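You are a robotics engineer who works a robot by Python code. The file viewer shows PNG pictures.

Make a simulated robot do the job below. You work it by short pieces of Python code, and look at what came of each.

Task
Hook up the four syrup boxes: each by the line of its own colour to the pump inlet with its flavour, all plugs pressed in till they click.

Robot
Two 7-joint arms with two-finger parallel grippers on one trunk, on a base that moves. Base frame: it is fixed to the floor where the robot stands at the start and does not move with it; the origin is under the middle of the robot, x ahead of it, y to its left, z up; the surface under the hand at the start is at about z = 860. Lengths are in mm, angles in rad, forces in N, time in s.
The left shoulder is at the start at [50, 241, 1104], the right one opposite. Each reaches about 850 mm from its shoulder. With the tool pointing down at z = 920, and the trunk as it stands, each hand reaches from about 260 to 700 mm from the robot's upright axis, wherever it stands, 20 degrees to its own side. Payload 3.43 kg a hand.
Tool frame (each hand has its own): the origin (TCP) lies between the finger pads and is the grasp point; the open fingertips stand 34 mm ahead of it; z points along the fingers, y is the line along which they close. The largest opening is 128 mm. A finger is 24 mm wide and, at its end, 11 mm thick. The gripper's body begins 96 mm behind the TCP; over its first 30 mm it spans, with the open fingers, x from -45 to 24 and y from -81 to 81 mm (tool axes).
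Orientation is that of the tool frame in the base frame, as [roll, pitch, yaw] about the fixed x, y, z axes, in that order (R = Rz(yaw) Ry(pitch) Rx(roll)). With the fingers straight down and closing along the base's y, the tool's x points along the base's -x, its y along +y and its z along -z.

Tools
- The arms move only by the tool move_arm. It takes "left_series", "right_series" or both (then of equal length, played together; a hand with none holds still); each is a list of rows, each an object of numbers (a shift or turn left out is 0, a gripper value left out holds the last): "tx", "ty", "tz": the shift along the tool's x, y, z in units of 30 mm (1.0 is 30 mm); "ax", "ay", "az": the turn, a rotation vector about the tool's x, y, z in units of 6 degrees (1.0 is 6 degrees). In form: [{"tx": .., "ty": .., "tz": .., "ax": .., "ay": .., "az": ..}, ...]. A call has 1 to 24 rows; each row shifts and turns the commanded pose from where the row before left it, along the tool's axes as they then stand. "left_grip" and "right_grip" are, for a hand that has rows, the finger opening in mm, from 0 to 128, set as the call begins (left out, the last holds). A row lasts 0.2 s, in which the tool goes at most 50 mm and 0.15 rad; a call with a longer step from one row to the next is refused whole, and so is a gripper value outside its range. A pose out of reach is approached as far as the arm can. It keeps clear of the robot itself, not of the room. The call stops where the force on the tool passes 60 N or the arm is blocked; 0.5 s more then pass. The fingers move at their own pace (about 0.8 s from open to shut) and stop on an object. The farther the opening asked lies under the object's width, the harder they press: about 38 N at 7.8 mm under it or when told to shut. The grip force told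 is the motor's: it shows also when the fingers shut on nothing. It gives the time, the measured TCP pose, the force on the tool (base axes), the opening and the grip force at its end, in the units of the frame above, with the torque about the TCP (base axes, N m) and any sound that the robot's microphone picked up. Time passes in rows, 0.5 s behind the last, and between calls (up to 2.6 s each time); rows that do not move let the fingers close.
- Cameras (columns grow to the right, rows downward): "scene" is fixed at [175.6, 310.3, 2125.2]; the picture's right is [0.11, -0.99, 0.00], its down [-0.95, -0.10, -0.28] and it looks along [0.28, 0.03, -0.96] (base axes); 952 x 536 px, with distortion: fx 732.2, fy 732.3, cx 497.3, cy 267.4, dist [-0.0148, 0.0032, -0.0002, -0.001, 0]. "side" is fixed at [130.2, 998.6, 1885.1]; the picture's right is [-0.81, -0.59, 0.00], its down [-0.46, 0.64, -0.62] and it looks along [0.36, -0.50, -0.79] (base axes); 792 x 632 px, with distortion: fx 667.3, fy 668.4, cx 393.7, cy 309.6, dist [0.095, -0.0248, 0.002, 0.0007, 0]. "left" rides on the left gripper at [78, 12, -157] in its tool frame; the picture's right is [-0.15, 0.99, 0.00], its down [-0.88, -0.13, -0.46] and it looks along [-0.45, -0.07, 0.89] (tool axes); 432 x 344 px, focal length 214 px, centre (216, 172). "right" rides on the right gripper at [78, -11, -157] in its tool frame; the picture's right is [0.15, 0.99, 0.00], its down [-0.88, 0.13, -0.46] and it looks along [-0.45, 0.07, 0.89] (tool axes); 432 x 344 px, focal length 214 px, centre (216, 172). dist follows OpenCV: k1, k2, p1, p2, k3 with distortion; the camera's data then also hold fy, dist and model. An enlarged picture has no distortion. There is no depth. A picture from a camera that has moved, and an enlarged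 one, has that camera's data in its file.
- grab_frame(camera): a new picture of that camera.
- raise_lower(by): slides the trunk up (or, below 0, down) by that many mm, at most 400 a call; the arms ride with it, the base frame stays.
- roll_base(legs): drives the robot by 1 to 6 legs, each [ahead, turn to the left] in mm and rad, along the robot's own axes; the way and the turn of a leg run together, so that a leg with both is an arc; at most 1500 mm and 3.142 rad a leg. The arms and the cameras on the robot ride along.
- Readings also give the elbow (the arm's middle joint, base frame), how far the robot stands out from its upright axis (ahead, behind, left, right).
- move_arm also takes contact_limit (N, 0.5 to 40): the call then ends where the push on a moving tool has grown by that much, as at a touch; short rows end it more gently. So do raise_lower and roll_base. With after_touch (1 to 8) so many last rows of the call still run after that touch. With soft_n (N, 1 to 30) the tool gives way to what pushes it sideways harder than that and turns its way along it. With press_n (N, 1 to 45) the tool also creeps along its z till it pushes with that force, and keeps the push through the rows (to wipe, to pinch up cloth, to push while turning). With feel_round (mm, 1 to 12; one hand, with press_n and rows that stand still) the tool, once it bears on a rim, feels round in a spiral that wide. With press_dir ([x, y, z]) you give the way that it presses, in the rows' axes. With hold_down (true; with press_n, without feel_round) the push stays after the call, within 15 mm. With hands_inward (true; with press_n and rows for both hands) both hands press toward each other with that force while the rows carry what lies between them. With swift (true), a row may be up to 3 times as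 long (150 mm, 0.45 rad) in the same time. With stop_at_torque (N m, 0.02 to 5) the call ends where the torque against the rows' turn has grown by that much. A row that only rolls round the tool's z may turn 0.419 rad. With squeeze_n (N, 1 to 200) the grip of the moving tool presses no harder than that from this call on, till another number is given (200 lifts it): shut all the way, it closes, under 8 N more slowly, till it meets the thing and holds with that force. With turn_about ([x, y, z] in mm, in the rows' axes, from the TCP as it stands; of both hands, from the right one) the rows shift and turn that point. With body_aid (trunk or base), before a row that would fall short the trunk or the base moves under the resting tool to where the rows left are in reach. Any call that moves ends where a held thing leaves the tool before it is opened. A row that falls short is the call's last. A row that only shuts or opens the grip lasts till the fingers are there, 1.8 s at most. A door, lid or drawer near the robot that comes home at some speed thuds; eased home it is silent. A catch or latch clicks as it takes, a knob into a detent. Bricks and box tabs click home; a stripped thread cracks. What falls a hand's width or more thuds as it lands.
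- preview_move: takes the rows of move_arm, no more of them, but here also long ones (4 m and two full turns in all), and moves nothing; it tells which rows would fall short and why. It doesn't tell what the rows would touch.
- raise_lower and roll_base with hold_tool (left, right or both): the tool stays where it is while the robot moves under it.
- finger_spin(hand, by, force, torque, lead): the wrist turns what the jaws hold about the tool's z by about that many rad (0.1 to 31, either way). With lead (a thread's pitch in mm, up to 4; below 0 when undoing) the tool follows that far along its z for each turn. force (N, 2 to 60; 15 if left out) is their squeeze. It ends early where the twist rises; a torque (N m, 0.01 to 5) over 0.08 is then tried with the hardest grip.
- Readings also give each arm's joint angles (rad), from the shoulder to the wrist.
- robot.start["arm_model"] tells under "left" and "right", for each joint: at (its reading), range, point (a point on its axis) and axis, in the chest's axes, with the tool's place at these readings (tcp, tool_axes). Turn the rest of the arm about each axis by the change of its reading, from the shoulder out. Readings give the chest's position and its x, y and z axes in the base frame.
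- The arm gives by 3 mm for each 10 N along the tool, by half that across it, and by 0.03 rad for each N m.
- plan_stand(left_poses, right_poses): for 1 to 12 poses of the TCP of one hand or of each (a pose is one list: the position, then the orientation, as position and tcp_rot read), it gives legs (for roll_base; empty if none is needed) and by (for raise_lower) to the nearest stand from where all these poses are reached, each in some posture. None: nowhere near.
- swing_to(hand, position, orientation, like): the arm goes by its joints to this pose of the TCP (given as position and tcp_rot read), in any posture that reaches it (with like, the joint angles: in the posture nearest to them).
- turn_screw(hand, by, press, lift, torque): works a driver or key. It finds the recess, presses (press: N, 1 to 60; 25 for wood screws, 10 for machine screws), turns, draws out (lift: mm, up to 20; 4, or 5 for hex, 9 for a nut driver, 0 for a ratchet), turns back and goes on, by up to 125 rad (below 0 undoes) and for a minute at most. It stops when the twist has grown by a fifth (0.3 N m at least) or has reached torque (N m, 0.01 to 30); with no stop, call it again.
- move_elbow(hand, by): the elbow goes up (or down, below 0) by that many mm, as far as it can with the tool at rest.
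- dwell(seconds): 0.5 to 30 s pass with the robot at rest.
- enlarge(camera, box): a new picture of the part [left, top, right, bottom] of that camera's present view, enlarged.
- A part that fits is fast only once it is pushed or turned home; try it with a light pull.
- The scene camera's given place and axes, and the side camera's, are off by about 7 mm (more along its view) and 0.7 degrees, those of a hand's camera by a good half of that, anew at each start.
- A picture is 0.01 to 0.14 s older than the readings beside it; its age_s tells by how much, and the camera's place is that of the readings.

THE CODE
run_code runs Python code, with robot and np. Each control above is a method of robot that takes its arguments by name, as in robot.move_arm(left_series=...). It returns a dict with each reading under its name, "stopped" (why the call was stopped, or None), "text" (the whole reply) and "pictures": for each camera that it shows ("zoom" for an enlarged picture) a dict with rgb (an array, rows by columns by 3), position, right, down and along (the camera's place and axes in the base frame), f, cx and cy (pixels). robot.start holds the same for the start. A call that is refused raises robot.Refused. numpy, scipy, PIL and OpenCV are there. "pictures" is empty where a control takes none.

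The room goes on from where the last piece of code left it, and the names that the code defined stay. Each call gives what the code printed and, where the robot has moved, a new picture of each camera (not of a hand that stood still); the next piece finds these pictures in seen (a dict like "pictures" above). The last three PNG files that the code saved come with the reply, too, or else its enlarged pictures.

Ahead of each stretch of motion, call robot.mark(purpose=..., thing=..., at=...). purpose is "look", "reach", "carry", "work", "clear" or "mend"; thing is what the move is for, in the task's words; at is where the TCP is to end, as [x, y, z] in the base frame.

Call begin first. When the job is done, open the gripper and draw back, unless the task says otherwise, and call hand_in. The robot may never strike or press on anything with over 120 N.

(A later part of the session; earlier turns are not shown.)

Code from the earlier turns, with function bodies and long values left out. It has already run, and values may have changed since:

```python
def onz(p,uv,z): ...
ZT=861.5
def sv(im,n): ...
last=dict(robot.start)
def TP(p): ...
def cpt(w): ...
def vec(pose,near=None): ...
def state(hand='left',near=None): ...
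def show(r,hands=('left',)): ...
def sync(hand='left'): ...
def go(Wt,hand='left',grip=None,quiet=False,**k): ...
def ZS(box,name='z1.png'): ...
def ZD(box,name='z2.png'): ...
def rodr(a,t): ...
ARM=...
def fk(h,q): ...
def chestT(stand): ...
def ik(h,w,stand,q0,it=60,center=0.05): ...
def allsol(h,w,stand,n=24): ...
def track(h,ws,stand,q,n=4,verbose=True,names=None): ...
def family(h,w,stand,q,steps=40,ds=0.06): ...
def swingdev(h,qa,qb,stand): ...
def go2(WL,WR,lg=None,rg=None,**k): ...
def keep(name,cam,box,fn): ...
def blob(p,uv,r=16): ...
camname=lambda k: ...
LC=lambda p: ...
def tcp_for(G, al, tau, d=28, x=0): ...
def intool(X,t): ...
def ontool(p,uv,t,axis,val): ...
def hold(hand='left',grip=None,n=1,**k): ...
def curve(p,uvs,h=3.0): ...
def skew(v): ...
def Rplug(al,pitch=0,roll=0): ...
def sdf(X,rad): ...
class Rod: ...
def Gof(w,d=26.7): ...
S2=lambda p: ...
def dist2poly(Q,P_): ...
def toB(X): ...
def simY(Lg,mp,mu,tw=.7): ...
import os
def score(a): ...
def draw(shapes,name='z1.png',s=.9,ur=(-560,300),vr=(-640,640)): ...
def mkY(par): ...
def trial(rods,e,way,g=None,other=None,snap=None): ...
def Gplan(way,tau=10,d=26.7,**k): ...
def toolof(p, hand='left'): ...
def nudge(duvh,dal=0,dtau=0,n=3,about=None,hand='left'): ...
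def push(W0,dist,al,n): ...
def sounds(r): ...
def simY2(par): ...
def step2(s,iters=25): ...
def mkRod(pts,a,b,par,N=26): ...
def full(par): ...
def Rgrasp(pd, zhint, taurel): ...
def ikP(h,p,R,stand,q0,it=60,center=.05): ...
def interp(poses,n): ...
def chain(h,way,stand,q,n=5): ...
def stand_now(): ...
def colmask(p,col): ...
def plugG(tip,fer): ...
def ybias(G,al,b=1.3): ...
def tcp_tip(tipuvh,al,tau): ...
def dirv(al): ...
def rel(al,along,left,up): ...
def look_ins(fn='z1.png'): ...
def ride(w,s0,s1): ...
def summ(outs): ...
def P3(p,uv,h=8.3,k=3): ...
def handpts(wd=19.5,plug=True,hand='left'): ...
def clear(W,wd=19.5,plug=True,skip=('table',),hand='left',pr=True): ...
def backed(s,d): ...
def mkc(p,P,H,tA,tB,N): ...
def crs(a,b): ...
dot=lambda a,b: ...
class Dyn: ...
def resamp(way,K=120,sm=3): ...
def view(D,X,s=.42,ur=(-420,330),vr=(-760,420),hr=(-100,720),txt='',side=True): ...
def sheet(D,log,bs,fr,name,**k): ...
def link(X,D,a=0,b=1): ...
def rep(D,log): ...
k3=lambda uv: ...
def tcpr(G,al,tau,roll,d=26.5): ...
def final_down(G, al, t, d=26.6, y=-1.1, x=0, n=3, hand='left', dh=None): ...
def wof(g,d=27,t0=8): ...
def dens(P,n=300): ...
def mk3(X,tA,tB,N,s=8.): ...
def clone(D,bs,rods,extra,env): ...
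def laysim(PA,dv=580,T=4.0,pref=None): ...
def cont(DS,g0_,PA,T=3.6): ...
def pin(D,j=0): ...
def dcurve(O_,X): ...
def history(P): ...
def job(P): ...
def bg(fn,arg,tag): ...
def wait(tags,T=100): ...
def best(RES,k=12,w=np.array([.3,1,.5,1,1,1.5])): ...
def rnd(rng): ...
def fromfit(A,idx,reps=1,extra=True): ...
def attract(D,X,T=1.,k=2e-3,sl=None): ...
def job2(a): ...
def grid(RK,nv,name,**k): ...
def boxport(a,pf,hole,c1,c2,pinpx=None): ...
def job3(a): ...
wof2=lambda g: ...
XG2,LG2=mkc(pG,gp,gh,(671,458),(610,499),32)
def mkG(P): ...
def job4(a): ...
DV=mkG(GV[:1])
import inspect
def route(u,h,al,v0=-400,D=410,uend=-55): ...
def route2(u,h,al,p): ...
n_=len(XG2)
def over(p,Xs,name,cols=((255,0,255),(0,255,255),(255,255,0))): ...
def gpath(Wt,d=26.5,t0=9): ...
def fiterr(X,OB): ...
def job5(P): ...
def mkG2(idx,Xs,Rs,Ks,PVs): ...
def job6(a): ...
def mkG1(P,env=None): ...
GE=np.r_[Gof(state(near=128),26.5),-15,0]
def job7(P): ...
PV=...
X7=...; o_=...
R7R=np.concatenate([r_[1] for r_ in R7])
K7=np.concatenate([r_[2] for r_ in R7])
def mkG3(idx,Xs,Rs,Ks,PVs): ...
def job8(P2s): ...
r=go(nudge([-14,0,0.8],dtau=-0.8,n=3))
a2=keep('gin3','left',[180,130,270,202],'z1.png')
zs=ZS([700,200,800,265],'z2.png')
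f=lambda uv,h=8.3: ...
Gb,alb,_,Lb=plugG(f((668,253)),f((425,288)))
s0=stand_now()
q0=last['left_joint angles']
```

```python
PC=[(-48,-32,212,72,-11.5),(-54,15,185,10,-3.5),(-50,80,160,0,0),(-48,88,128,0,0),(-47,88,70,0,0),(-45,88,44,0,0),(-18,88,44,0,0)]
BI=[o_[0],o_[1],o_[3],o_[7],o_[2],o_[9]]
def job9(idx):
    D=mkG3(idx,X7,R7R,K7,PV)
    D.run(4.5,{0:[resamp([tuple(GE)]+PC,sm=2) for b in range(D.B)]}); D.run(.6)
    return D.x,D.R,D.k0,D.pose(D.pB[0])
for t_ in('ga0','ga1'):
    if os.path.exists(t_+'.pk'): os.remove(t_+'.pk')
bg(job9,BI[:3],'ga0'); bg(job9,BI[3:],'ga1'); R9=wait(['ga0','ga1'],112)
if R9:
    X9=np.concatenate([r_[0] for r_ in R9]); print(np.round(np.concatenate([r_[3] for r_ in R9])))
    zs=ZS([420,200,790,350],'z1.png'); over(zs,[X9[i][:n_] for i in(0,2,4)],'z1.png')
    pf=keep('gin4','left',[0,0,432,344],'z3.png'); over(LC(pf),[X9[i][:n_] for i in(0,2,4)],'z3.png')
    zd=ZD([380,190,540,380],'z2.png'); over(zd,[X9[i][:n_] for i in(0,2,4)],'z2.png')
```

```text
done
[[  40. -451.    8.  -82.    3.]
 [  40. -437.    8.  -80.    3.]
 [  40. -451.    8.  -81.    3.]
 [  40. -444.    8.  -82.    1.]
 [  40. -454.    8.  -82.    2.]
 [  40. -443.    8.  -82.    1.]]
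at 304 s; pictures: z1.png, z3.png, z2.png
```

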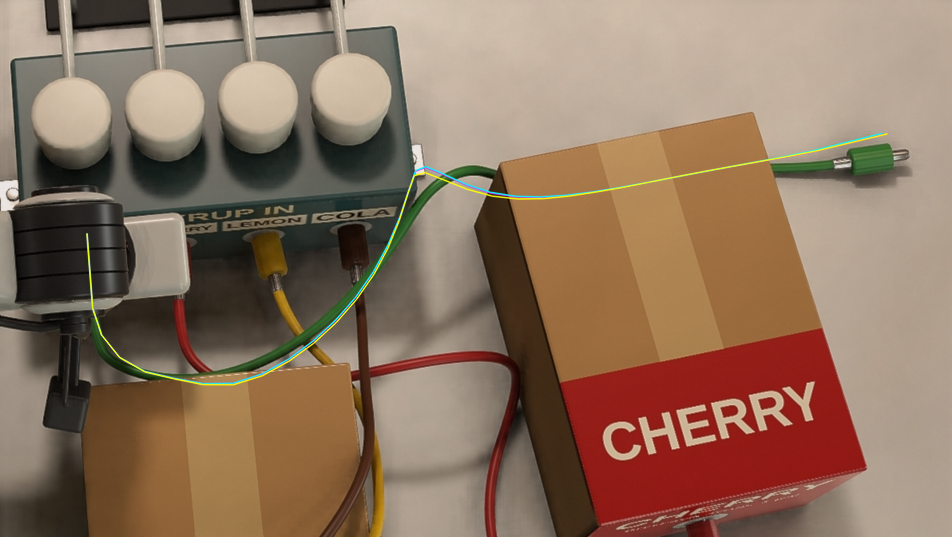

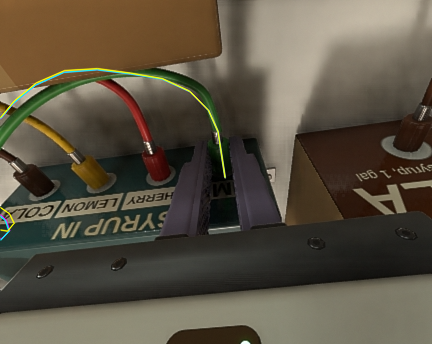

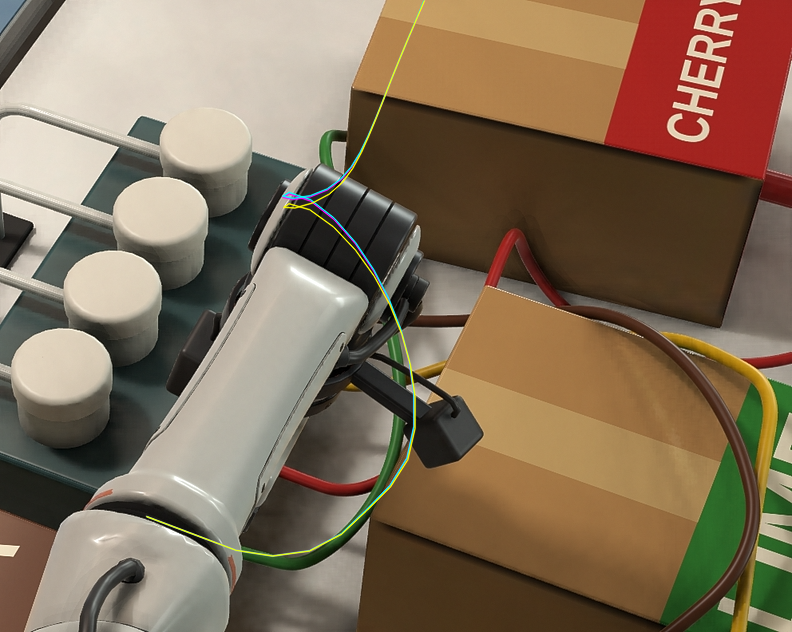

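```python
R9R=np.concatenate([r_[1] for r_ in R9]); K9=np.concatenate([r_[2] for r_ in R9]); PV9=[PV[i] for i in BI]
ENV4=[(-51,0,0,313,596,-60,-1.5),(66,-1.5,0,52,129,-1.5,108),(59,0,0,23,113,100,149),(-102,-281,6.6,120,85,-1.5,128),(-235,14,0,120,85,-1.5,128),(123,254,0.2,120,85,-1.5,128),(-226.5,389.5,62.3,120,85,-1.5,128)]
VAR=[(0,1.),(2,.6),(3,.8)]
def job10(a):
    PAs,T=a; idx=[v[0] for v in VAR]*len(PAs); D=mkG3(idx,X9,R9R,K9,PV9); n=len(XG2); nv=len(VAR)
    for b in range(D.B):
        i,sc=VAR[b%nv]; D.x[b]=X9[i]; D.R[b]=R9R[i]; D.k0[b,:n-2]*=sc
    for j in list(D.hold): pin(D,j)
    D.run(.8); jb=D.pB[0]; g0_=D.pose(jb); log=[]
    D.run(T,{jb:[resamp([tuple(g0_[b])]+PAs[b//nv]) for b in range(D.B)]},log,every=.25); D.run(.5,log=log)
    return D.x,D.R,D.k0,D.pose(jb),log,g0_
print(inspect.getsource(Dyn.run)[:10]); DV.pB if hasattr(DV,'pB') else None
fin=[(-404,15,70,0,0),(-402,15,42,0,0),(-400,15,42,0,0)]
L1=[(50,-460,8,-67,0),(30,-440,140,-64,0),(-60,-400,260,-50,0),(-61,-370,260,-50,0),(-72,91,260,-50,0),(-73,121,260,-50,0),(-260,110,290,-25,0),(-410,45,190,0,0)]+fin
L2=[(50,-460,8,-67,0),(20,-430,150,-64,0),(-170,-370,260,-45,0),(-171,-340,260,-45,0),(-182,121,260,-45,0),(-183,151,260,-45,0),(-330,100,260,-20,0),(-410,35,170,0,0)]+fin
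for t_ in('ga0','ga1'):
    if os.path.exists(t_+'.pk'): os.remove(t_+'.pk')
bg(job10,([L1],8.),'ga0'); bg(job10,([L2],8.),'ga1'); R10=wait(['ga0','ga1'],112)
```

```text
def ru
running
at 304 s; pictures: none, as the robot has not moved
```

```python
R10=wait(['ga0','ga1'],112)
def film(R,frames,js,name,s=.36):
    lg=np.array(R[4]); sv(np.vstack([np.hstack([view(DV,lg[i,j],s=s,ur=(-560,200),vr=(-560,480),hr=(-60,480),side=True,txt=f'{i}.{j}') for i in frames]) for j in js]),name)
if R10:
    print(R10[0][5],len(R10[0][4]))
    film(R10[0],(11,16,20,24,-1),(0,1,2),'z1.png'); film(R10[1],(11,16,20,24,-1),(0,1,2),'z2.png')
```

```text
done
[[  40.6 -450.5    8.4  -81.1    2.6]
 [  40.2 -478.9    8.2  -83.6    0.9]
 [  39.7 -455.5    8.1  -82.1    0.4]] 41
at 304 s; pictures: z1.png, z2.png
```

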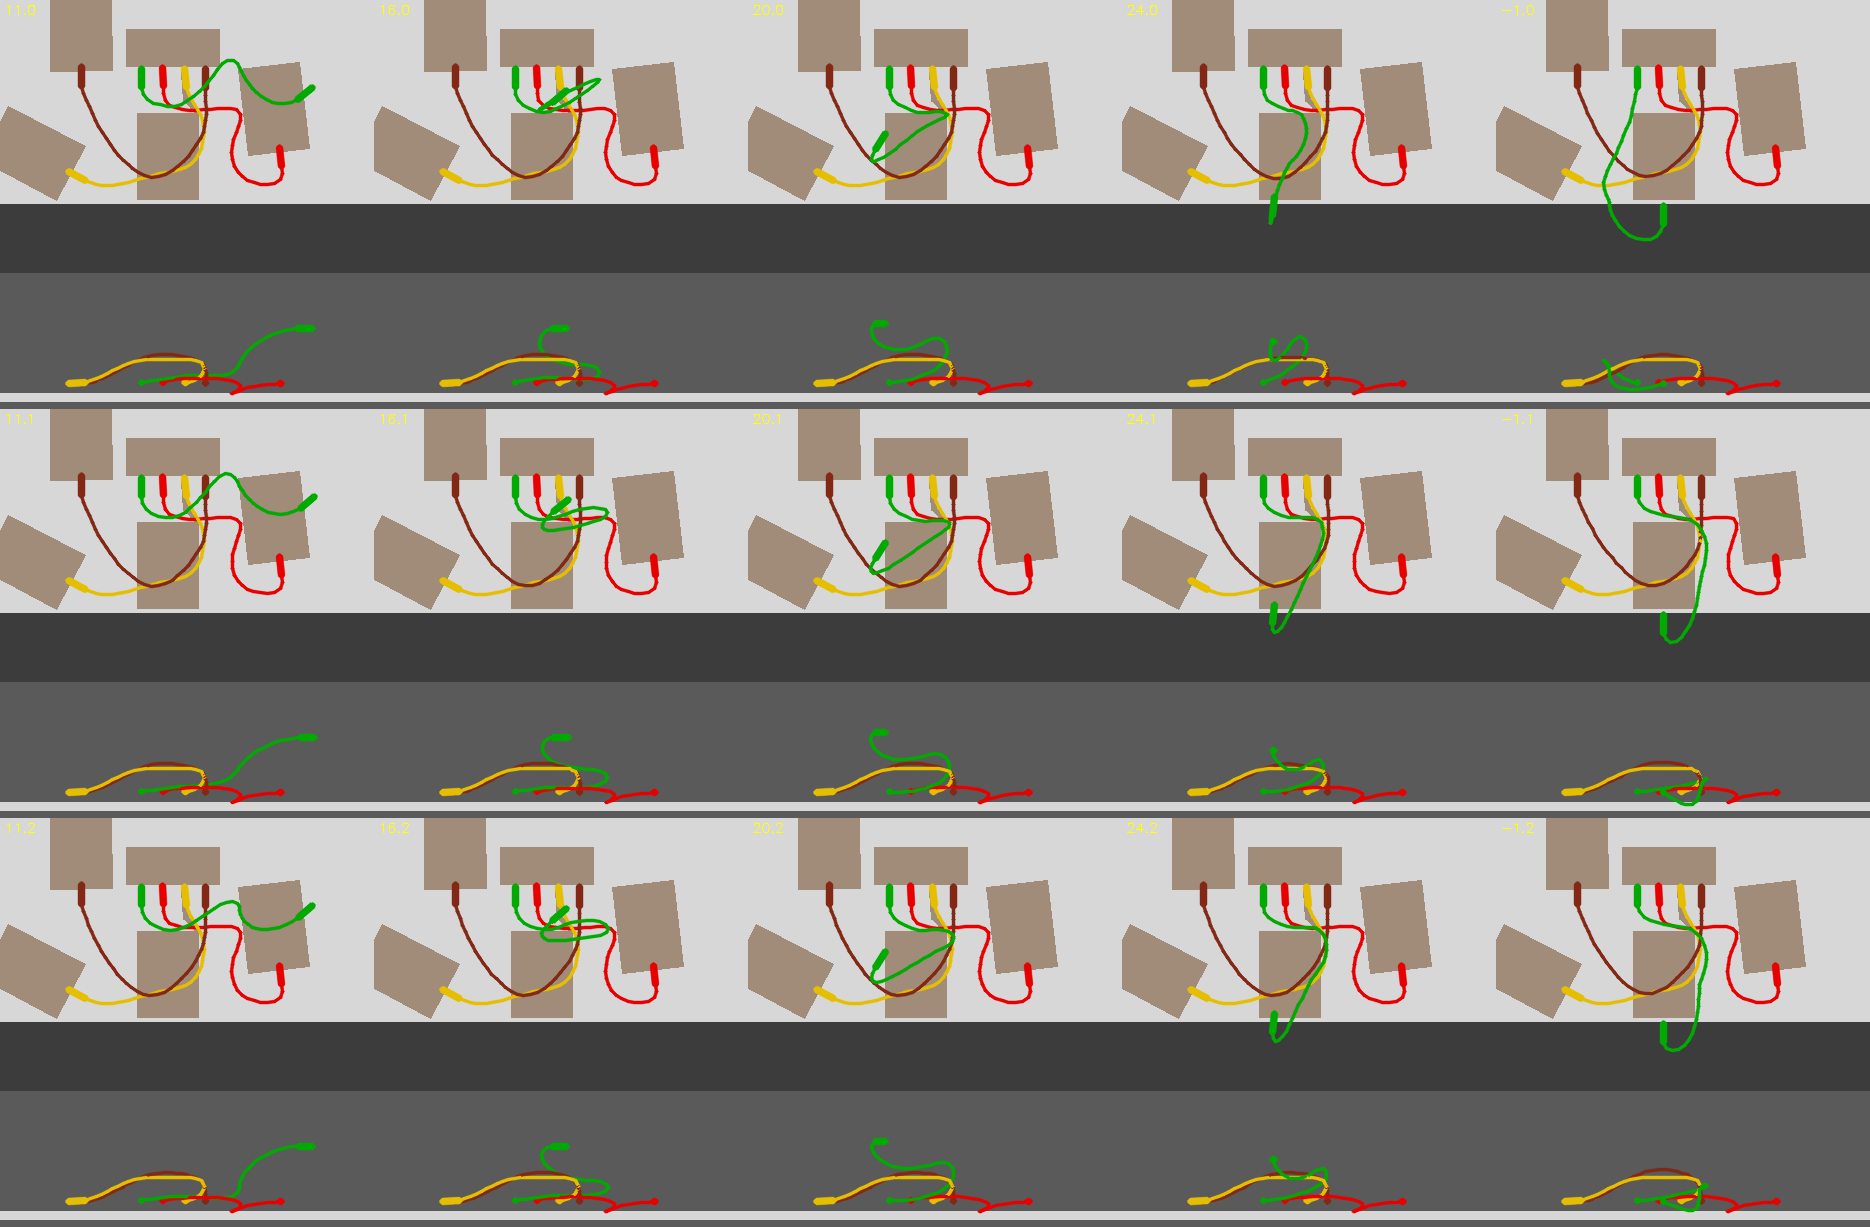

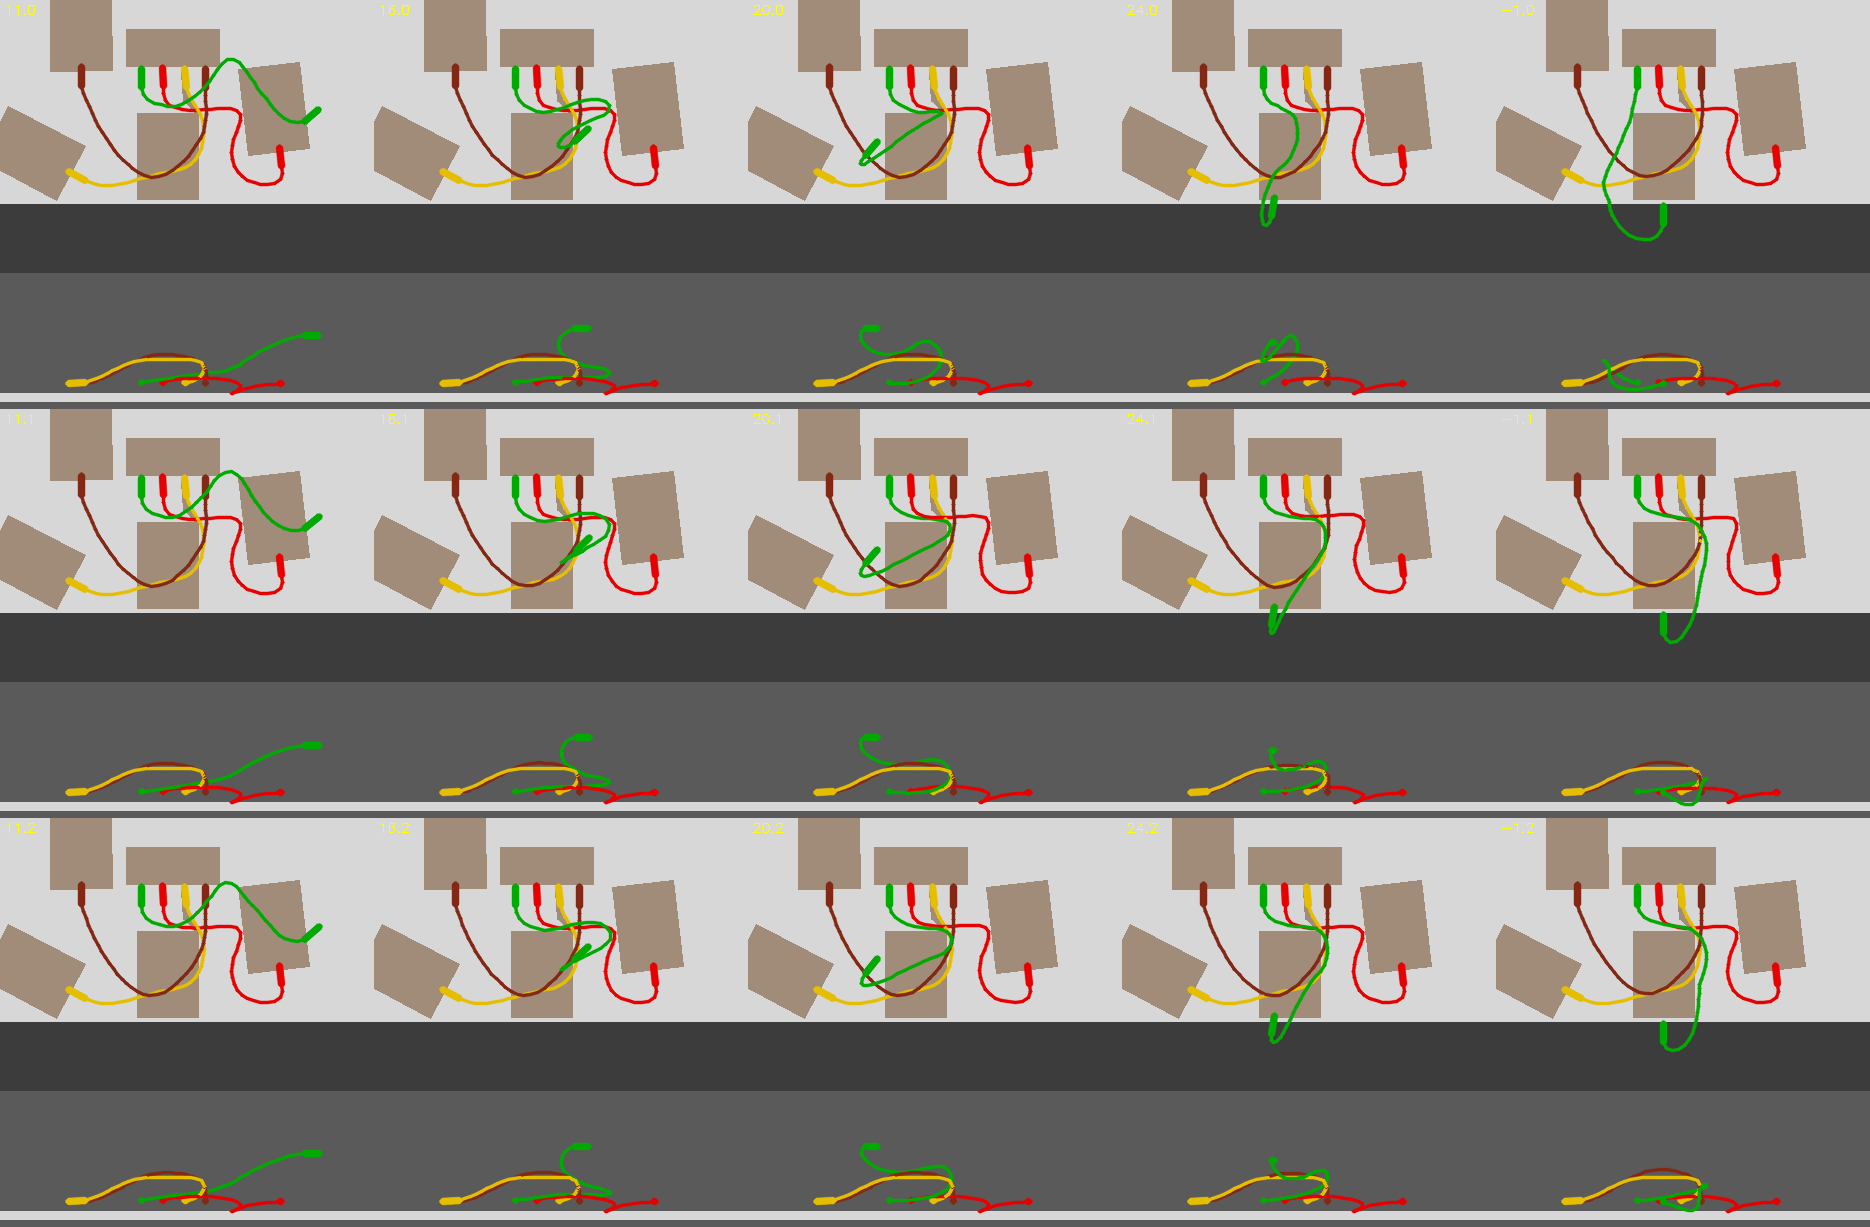

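```python
st=[(50,-460,8,-67,0),(20,-430,150,-64,0),(-150,-365,260,-45,0),(-151,-335,260,-45,0),(-164,205,260,-45,0),(-165,235,260,-45,0)]
L3=st+[(-330,200,290,-30,0),(-435,130,200,-15,0),(-420,45,85,-3,0)]+fin[1:]
L4=st+[(-340,190,235,-30,0),(-435,110,150,-12,0),(-415,35,70,-3,0)]+fin[1:]
for t_ in('ga0','ga1'):
    if os.path.exists(t_+'.pk'): os.remove(t_+'.pk')
bg(job10,([L3],8.),'ga0'); bg(job10,([L4],8.),'ga1')
s1=backed(s0,425); s2=backed(s1,-600)
for L_ in(L3,L4):
    ws=[wof(x,27,9) for x in L_]
    track('left',[ws[0],ws[1],ws[2],ride(ws[2],s1,s2)]+ws[6:],[s1]*3+[s2]*(len(ws)-5),[0.35,1.61,-0.65,1.39,-1.5,1.13,-2.95],n=8)
R10=wait(['ga0','ga1'],100)
```

```text
[  48.3 -456.1   34.7  -67.     9. ] [-628.9 -105.9  -88.5 1206. ] [0.37, 1.62, -0.69, 1.32, -1.46, 1.12, -3.0] err 11.1 mg 0.0 elbow [ -76. -155.  352.]
 [  18.1 -426.2  176.7  -64.     9. ] [-628.9 -105.9  -88.5 1206. ] [0.71, 1.85, -0.75, 1.55, -1.39, 1.4, -2.92] err 0.0 mg 0.09 elbow [ -86. -105.  409.]
 [-153.  -362.   286.7  -45.     9. ] [-628.9 -105.9  -88.5 1206. ] [0.74, 2.17, -0.42, 2.13, -1.12, 1.58, -2.14] err 0.0 mg 0.38 elbow [-129.  -42.  481.]
 [-168.7  237.8  286.7  -45.     9. ] [-644.6  493.9  -88.5 1206. ] [0.74, 2.17, -0.42, 2.13, -1.12, 1.58, -2.14] err 0.0 mg 0.38 elbow [-145.  558.  481.]
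 [-333.7  202.1  316.7  -30.     9. ] [-644.6  493.9  -88.5 1206. ] [0.0, 2.22, 0.56, 2.21, -0.89, 1.6, -1.3] err 0.0 mg 0.3 elbow [-161.  440.  540.]
 [-439.1  131.1  226.7  -15.     9. ] [-644.6  493.9  -88.5 1206. ] [-0.77, 2.45, 1.06, 2.1, -1.12, 1.47, -0.66] err 0.0 mg 0.12 elbow [-212.  275.  517.]
 [-424.2   45.2  111.7   -3.     9. ] [-644.6  493.9  -88.5 1206. ] [-1.08, 2.56, 0.93, 1.81, -1.33, 1.28, -0.59] err 0.0 mg 0.01 elbow [-238.  213.  460.]
 [-406.2   15.    68.7    0.     9. ] [-644.6  493.9  -88.5 1206. ] [-1.15, 2.57, 0.86, 1.67, -1.35, 1.2, -0.64] err 20.5 mg 0.0 elbow [-240.  204.  442.]
 [-404.2   15.    68.7    0.     9. ] [-644.6  493.9  -88.5 1206. ] [-1.15, 2.57, 0.86, 1.67, -1.35, 1.2, -0.64] err 18.0 mg 0.0 elbow [-240.  204.  442.]
 [  48.3 -456.1   34.7  -67.     9. ] [-628.9 -105.9  -88.5 1206. ] [0.37, 1.62, -0.69, 1.32, -1.46, 1.12, -3.0] err 11.1 mg 0.0 elbow [ -76. -155.  352.]
 [  18.1 -426.2  176.7  -64.     9. ] [-628.9 -105.9  -88.5 1206. ] [0.71, 1.85, -0.75, 1.55, -1.39, 1.4, -2.92] err 0.0 mg 0.09 elbow [ -86. -105.  409.]
 [-153.  -362.   286.7  -45.     9. ] [-628.9 -105.9  -88.5 1206. ] [0.74, 2.17, -0.42, 2.13, -1.12, 1.58, -2.14] err 0.0 mg 0.38 elbow [-129.  -42.  481.]
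 [-168.7  237.8  286.7  -45.     9. ] [-644.6  493.9  -88.5 1206. ] [0.74, 2.17, -0.42, 2.13, -1.12, 1.58, -2.14] err 0.0 mg 0.38 elbow [-145.  558.  481.]
 [-343.7  192.1  261.7  -30.     9. ] [-644.6  493.9  -88.5 1206. ] [-0.16, 2.18, 0.59, 2.31, -1.03, 1.48, -1.19] err 0.0 mg 0.21 elbow [-153.  410.  526.]
 [-439.1  110.9  176.7  -12.     9. ] [-644.6  493.9  -88.5 1206. ] [-0.89, 2.48, 1.0, 2.07, -1.24, 1.38, -0.6] err 0.0 mg 0.09 elbow [-219.  250.  497.]
 [-419.2   35.2   96.7   -3.     9. ] [-644.6  493.9  -88.5 1206. ] [-1.11, 2.57, 0.91, 1.77, -1.34, 1.26, -0.62] err 0.8 mg 0.0 elbow [-240.  208.  452.]
 [-406.2   15.    68.7    0.     9. ] [-644.6  493.9  -88.5 1206. ] [-1.15, 2.57, 0.86, 1.67, -1.35, 1.2, -0.64] err 20.5 mg 0.0 elbow [-240.  204.  442.]
 [-404.2   15.    68.7    0.     9. ] [-644.6  493.9  -88.5 1206. ] [-1.15, 2.57, 0.86, 1.67, -1.35, 1.2, -0.64] err 18.0 mg 0.0 elbow [-240.  204.  442.]
running
at 304 s; pictures: none, as the robot has not moved
```

```python
R10=wait(['ga0','ga1'],112)
if R10:
    film(R10[0],(11,19,22,25,-1),(0,1,2),'z1.png'); film(R10[1],(11,19,22,25,-1),(0,1,2),'z2.png')
```

```text
done
at 304 s; pictures: z1.png, z2.png
```

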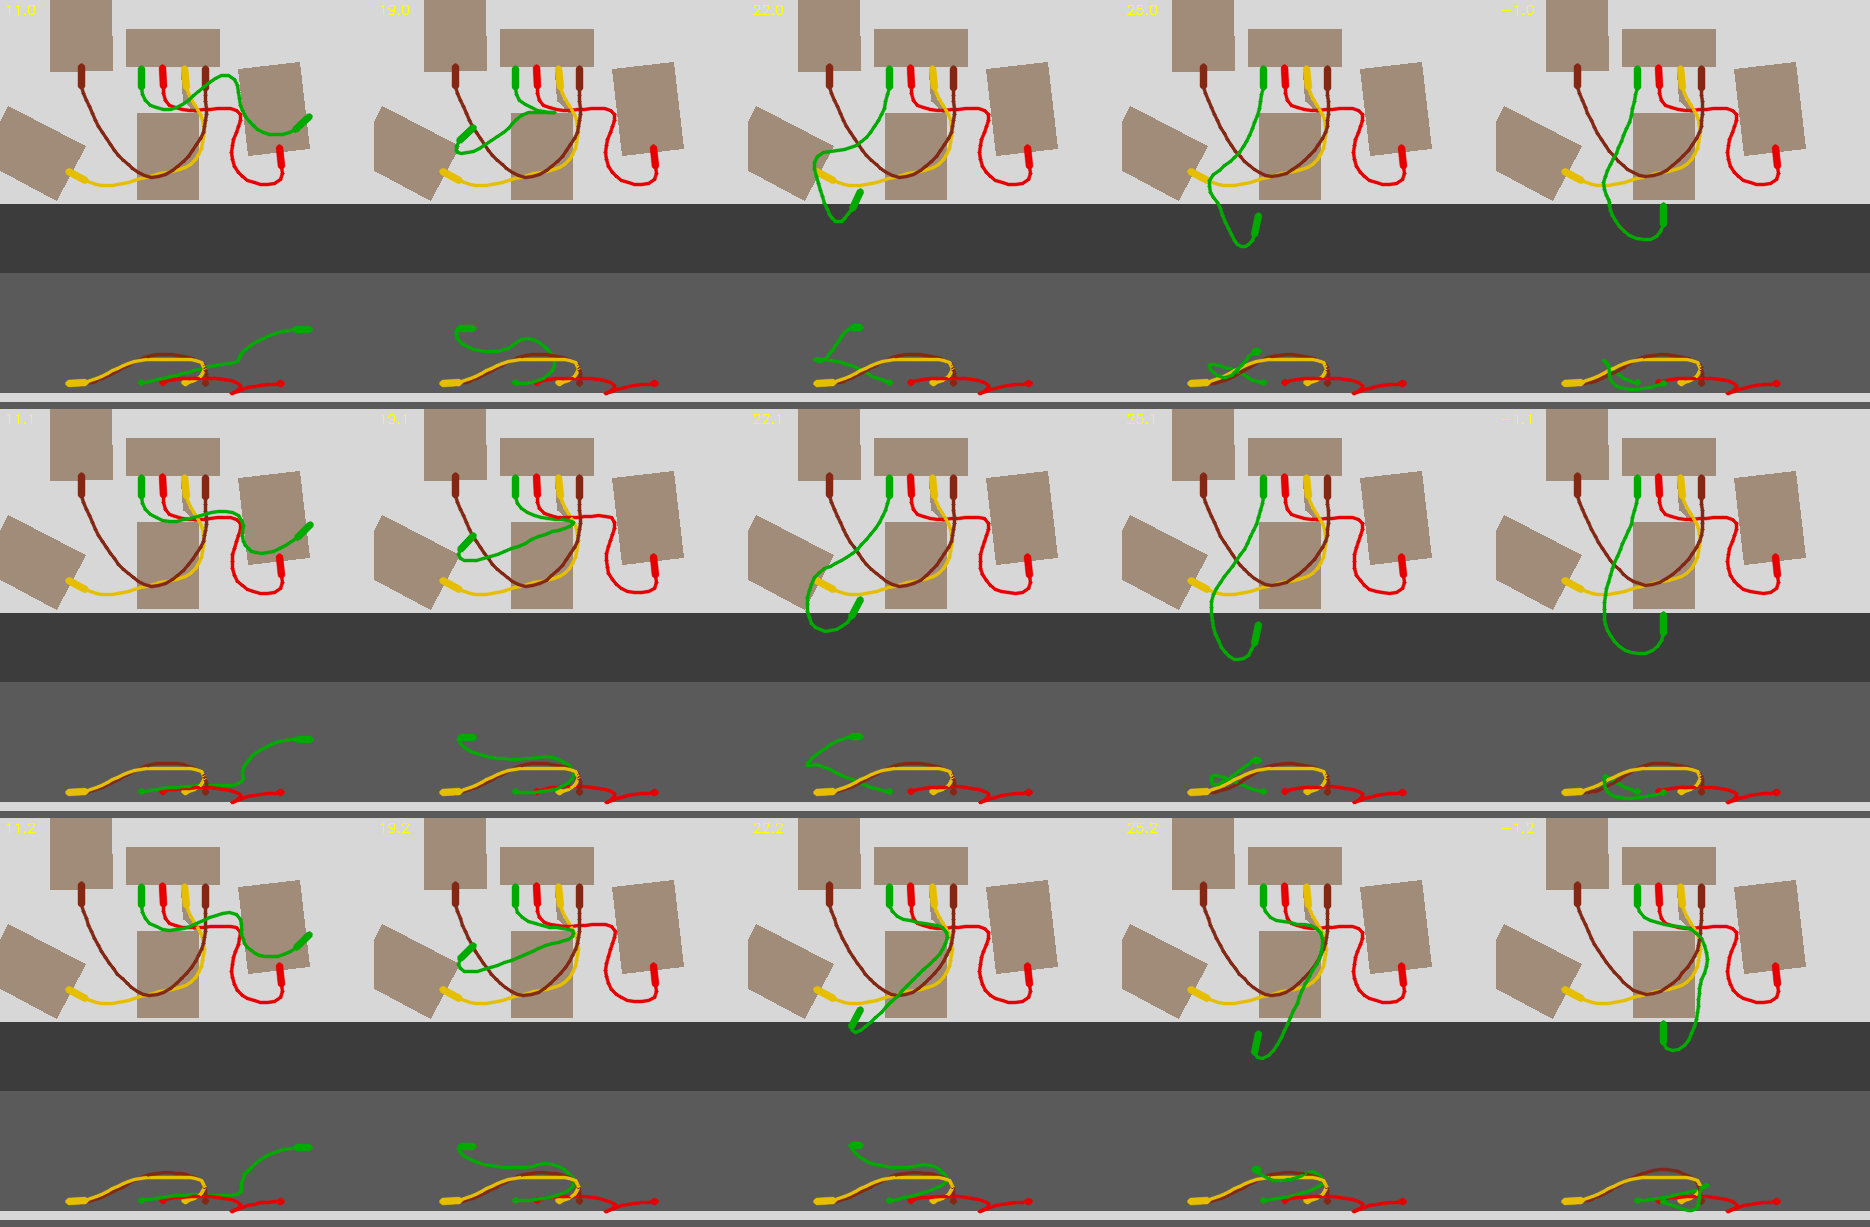

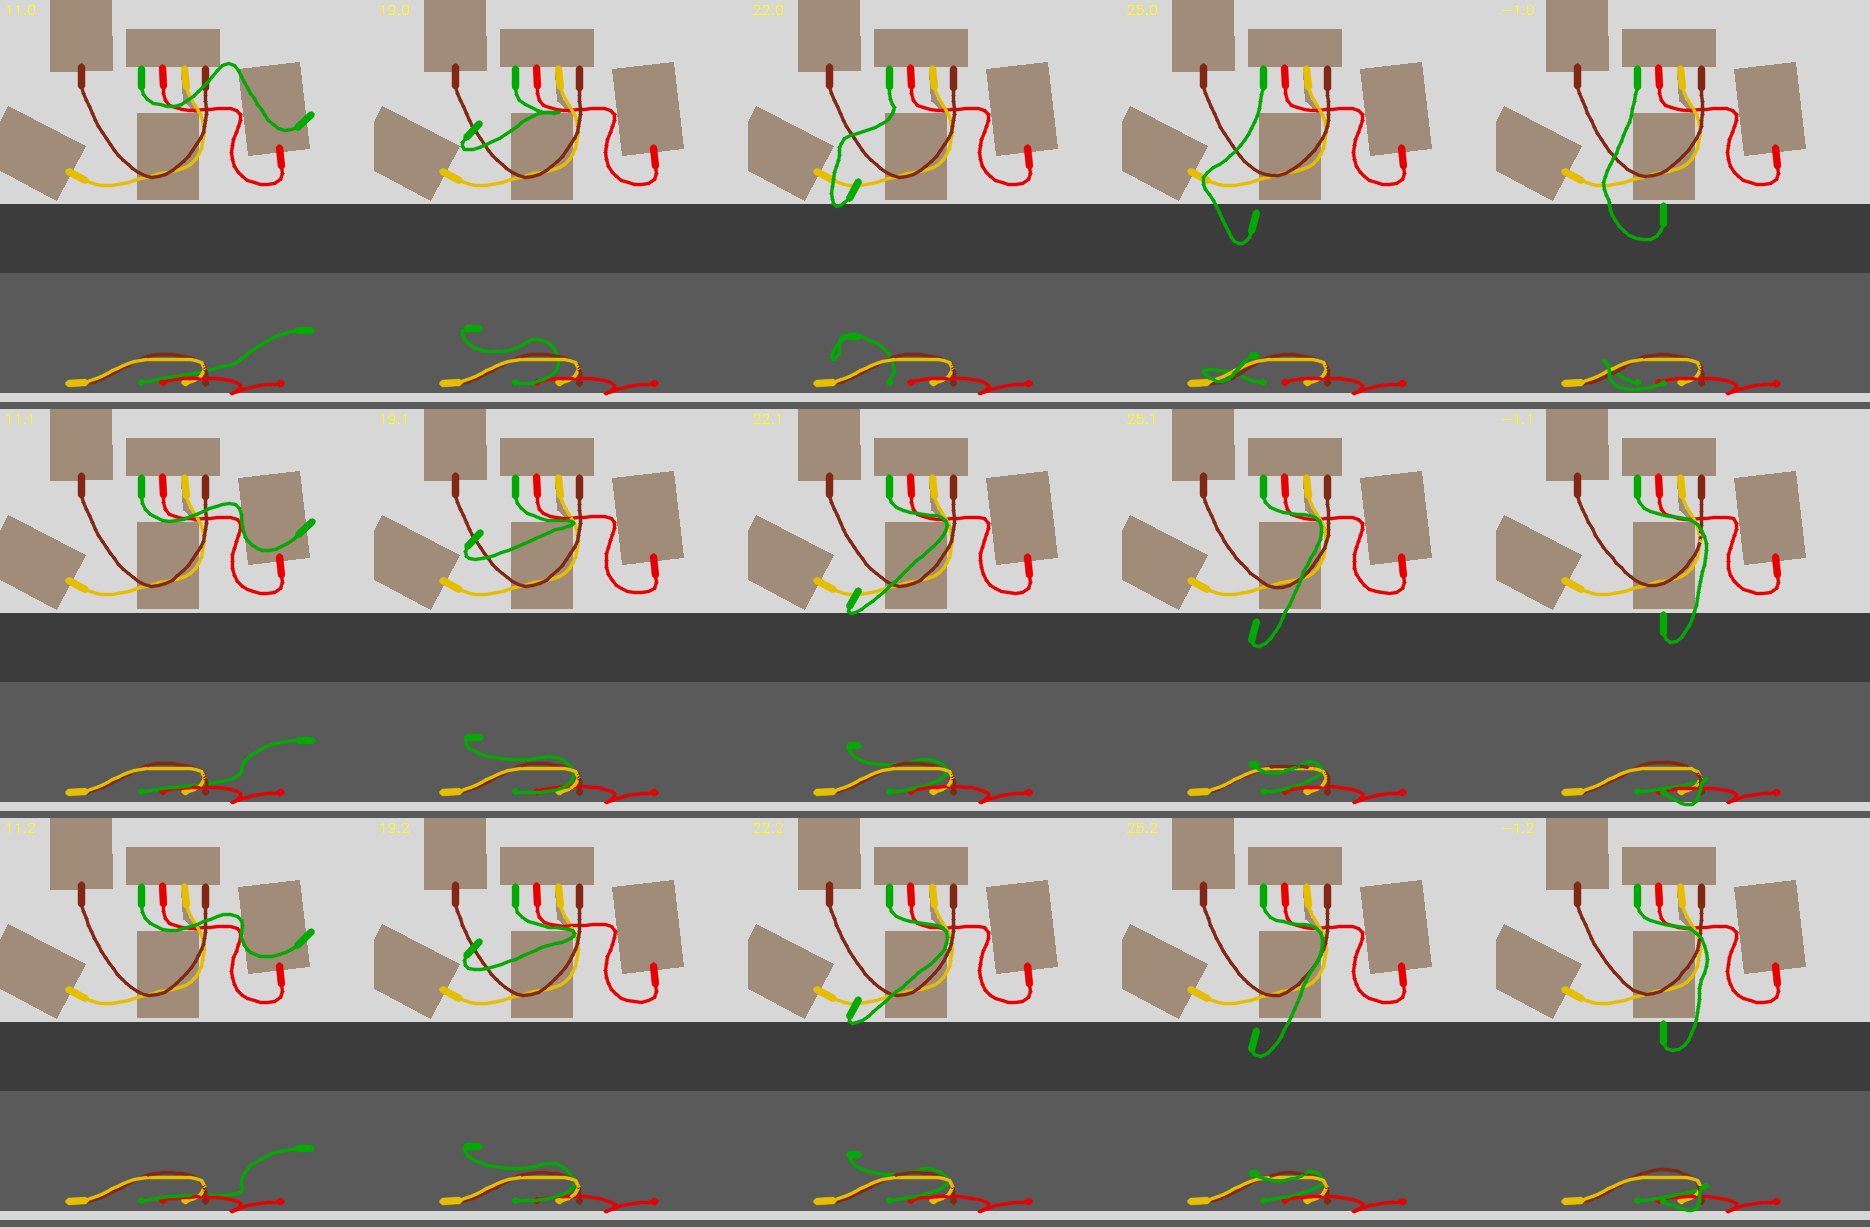

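```python
def Lr(u,v,h,al,p,D,rest):
    return [(50,-460,8,-67,0),(20,-425,170,-64,3),(u,v,h,al,p),(u-1,v+30,h,al,p),(u-D*.026+1,v+D-30,h,al,p),(u-D*.026,v+D,h,al,p)]+rest+fin[1:]
L5=Lr(-120,-320,350,-45,15,545,[(-310,170,330,-28,12),(-430,110,200,-12,4),(-420,40,85,-3,0)])
L6=Lr(-130,-330,310,-45,8,545,[(-280,170,400,-30,15),(-430,110,230,-12,4),(-420,40,85,-3,0)])
for t_ in('ga0','ga1'):
    if os.path.exists(t_+'.pk'): os.remove(t_+'.pk')
bg(job10,([L5],8.5),'ga0'); bg(job10,([L6],8.5),'ga1')
s1=backed(s0,425); s2=backed(s1,-545)
for L_ in(L5,L6):
    ws=[wof(x,27,9) for x in L_]
    track('left',[ws[0],ws[1],ws[2],ride(ws[2],s1,s2)]+ws[6:],[s1]*3+[s2]*(len(ws)-5),[0.35,1.61,-0.65,1.39,-1.5,1.13,-2.95],n=8)
R10=wait(['ga0','ga1'],100)
```

```text
[  48.3 -456.1   34.7  -67.     9. ] [-628.9 -105.9  -88.5 1206. ] [0.37, 1.62, -0.69, 1.32, -1.46, 1.12, -3.0] err 11.1 mg 0.0 elbow [ -76. -155.  352.]
 [  17.5 -420.   196.4  -64.    12. ] [-628.9 -105.9  -88.5 1206. ] [0.82, 1.9, -0.81, 1.61, -1.4, 1.4, -2.91] err 0.0 mg 0.09 elbow [-90. -88. 413.]
 [-127.8 -312.2  374.7  -45.    24. ] [-628.9 -105.9  -88.5 1206. ] [1.07, 2.29, -0.37, 2.15, -1.15, 1.74, -2.25] err 0.0 mg 0.27 elbow [-153.   22.  457.]
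 [-142.   232.6  374.7  -45.    24. ] [-643.1  439.   -88.5 1206. ] [1.07, 2.29, -0.37, 2.15, -1.15, 1.74, -2.25] err 0.0 mg 0.27 elbow [-167.  567.  457.]
 [-318.5  174.5  355.2  -28.    21. ] [-643.1  439.   -88.5 1206. ] [0.17, 2.29, 0.6, 2.27, -0.9, 1.7, -1.23] err 0.0 mg 0.24 elbow [-175.  420.  556.]
 [-435.9  111.3  226.3  -12.    13. ] [-643.1  439.   -88.5 1206. ] [-0.74, 2.45, 1.09, 2.22, -1.11, 1.51, -0.49] err 0.0 mg 0.11 elbow [-213.  224.  524.]
 [-424.2   40.2  111.7   -3.     9. ] [-643.1  439.   -88.5 1206. ] [-1.01, 2.5, 0.9, 2.02, -1.35, 1.26, -0.46] err 0.0 mg 0.06 elbow [-222.  175.  471.]
 [-406.2   15.    68.7    0.     9. ] [-643.1  439.   -88.5 1206. ] [-1.1, 2.52, 0.82, 1.91, -1.41, 1.17, -0.48] err 0.0 mg 0.04 elbow [-227.  161.  451.]
 [-404.2   15.    68.7    0.     9. ] [-643.1  439.   -88.5 1206. ] [-1.09, 2.52, 0.82, 1.91, -1.4, 1.17, -0.49] err 0.0 mg 0.05 elbow [-226.  162.  452.]
 [  48.3 -456.1   34.7  -67.     9. ] [-628.9 -105.9  -88.5 1206. ] [0.37, 1.62, -0.69, 1.32, -1.46, 1.12, -3.0] err 11.1 mg 0.0 elbow [ -76. -155.  352.]
 [  17.5 -420.   196.4  -64.    12. ] [-628.9 -105.9  -88.5 1206. ] [0.82, 1.9, -0.81, 1.61, -1.4, 1.4, -2.91] err 0.0 mg 0.09 elbow [-90. -88. 413.]
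 [-135.6 -324.4  335.8  -45.    17. ] [-628.9 -105.9  -88.5 1206. ] [0.99, 2.26, -0.44, 2.16, -1.13, 1.69, -2.22] err 0.0 mg 0.31 elbow [-145.    6.  464.]
 [-149.8  220.4  335.8  -45.    17. ] [-643.1  439.   -88.5 1206. ] [0.99, 2.26, -0.44, 2.16, -1.13, 1.69, -2.22] err 0.0 mg 0.31 elbow [-160.  551.  464.]
 [-289.5  175.5  424.7  -30.    24. ] [-643.1  439.   -88.5 1206. ] [0.3, 2.35, 0.53, 2.08, -0.89, 1.82, -1.48] err 0.0 mg 0.19 elbow [-190.  450.  566.]
 [-435.9  111.3  256.3  -12.    13. ] [-643.1  439.   -88.5 1206. ] [-0.68, 2.45, 1.12, 2.17, -1.04, 1.56, -0.54] err 0.0 mg 0.11 elbow [-214.  236.  534.]
 [-424.2   40.2  111.7   -3.     9. ] [-643.1  439.   -88.5 1206. ] [-1.01, 2.5, 0.9, 2.02, -1.35, 1.26, -0.46] err 0.0 mg 0.06 elbow [-222.  175.  471.]
 [-406.2   15.    68.7    0.     9. ] [-643.1  439.   -88.5 1206. ] [-1.1, 2.52, 0.82, 1.91, -1.41, 1.17, -0.48] err 0.0 mg 0.04 elbow [-227.  161.  451.]
 [-404.2   15.    68.7    0.     9. ] [-643.1  439.   -88.5 1206. ] [-1.09, 2.52, 0.82, 1.91, -1.4, 1.17, -0.49] err 0.0 mg 0.05 elbow [-226.  162.  452.]
running
at 304 s; pictures: none, as the robot has not moved
```

```python
R10=wait(['ga0','ga1'],112)
if R10:
    film(R10[0],(12,19,22,26,-1),(0,1,2),'z1.png'); film(R10[1],(12,19,22,26,-1),(0,1,2),'z2.png')
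```

```text
done
at 304 s; pictures: z1.png, z2.png
```

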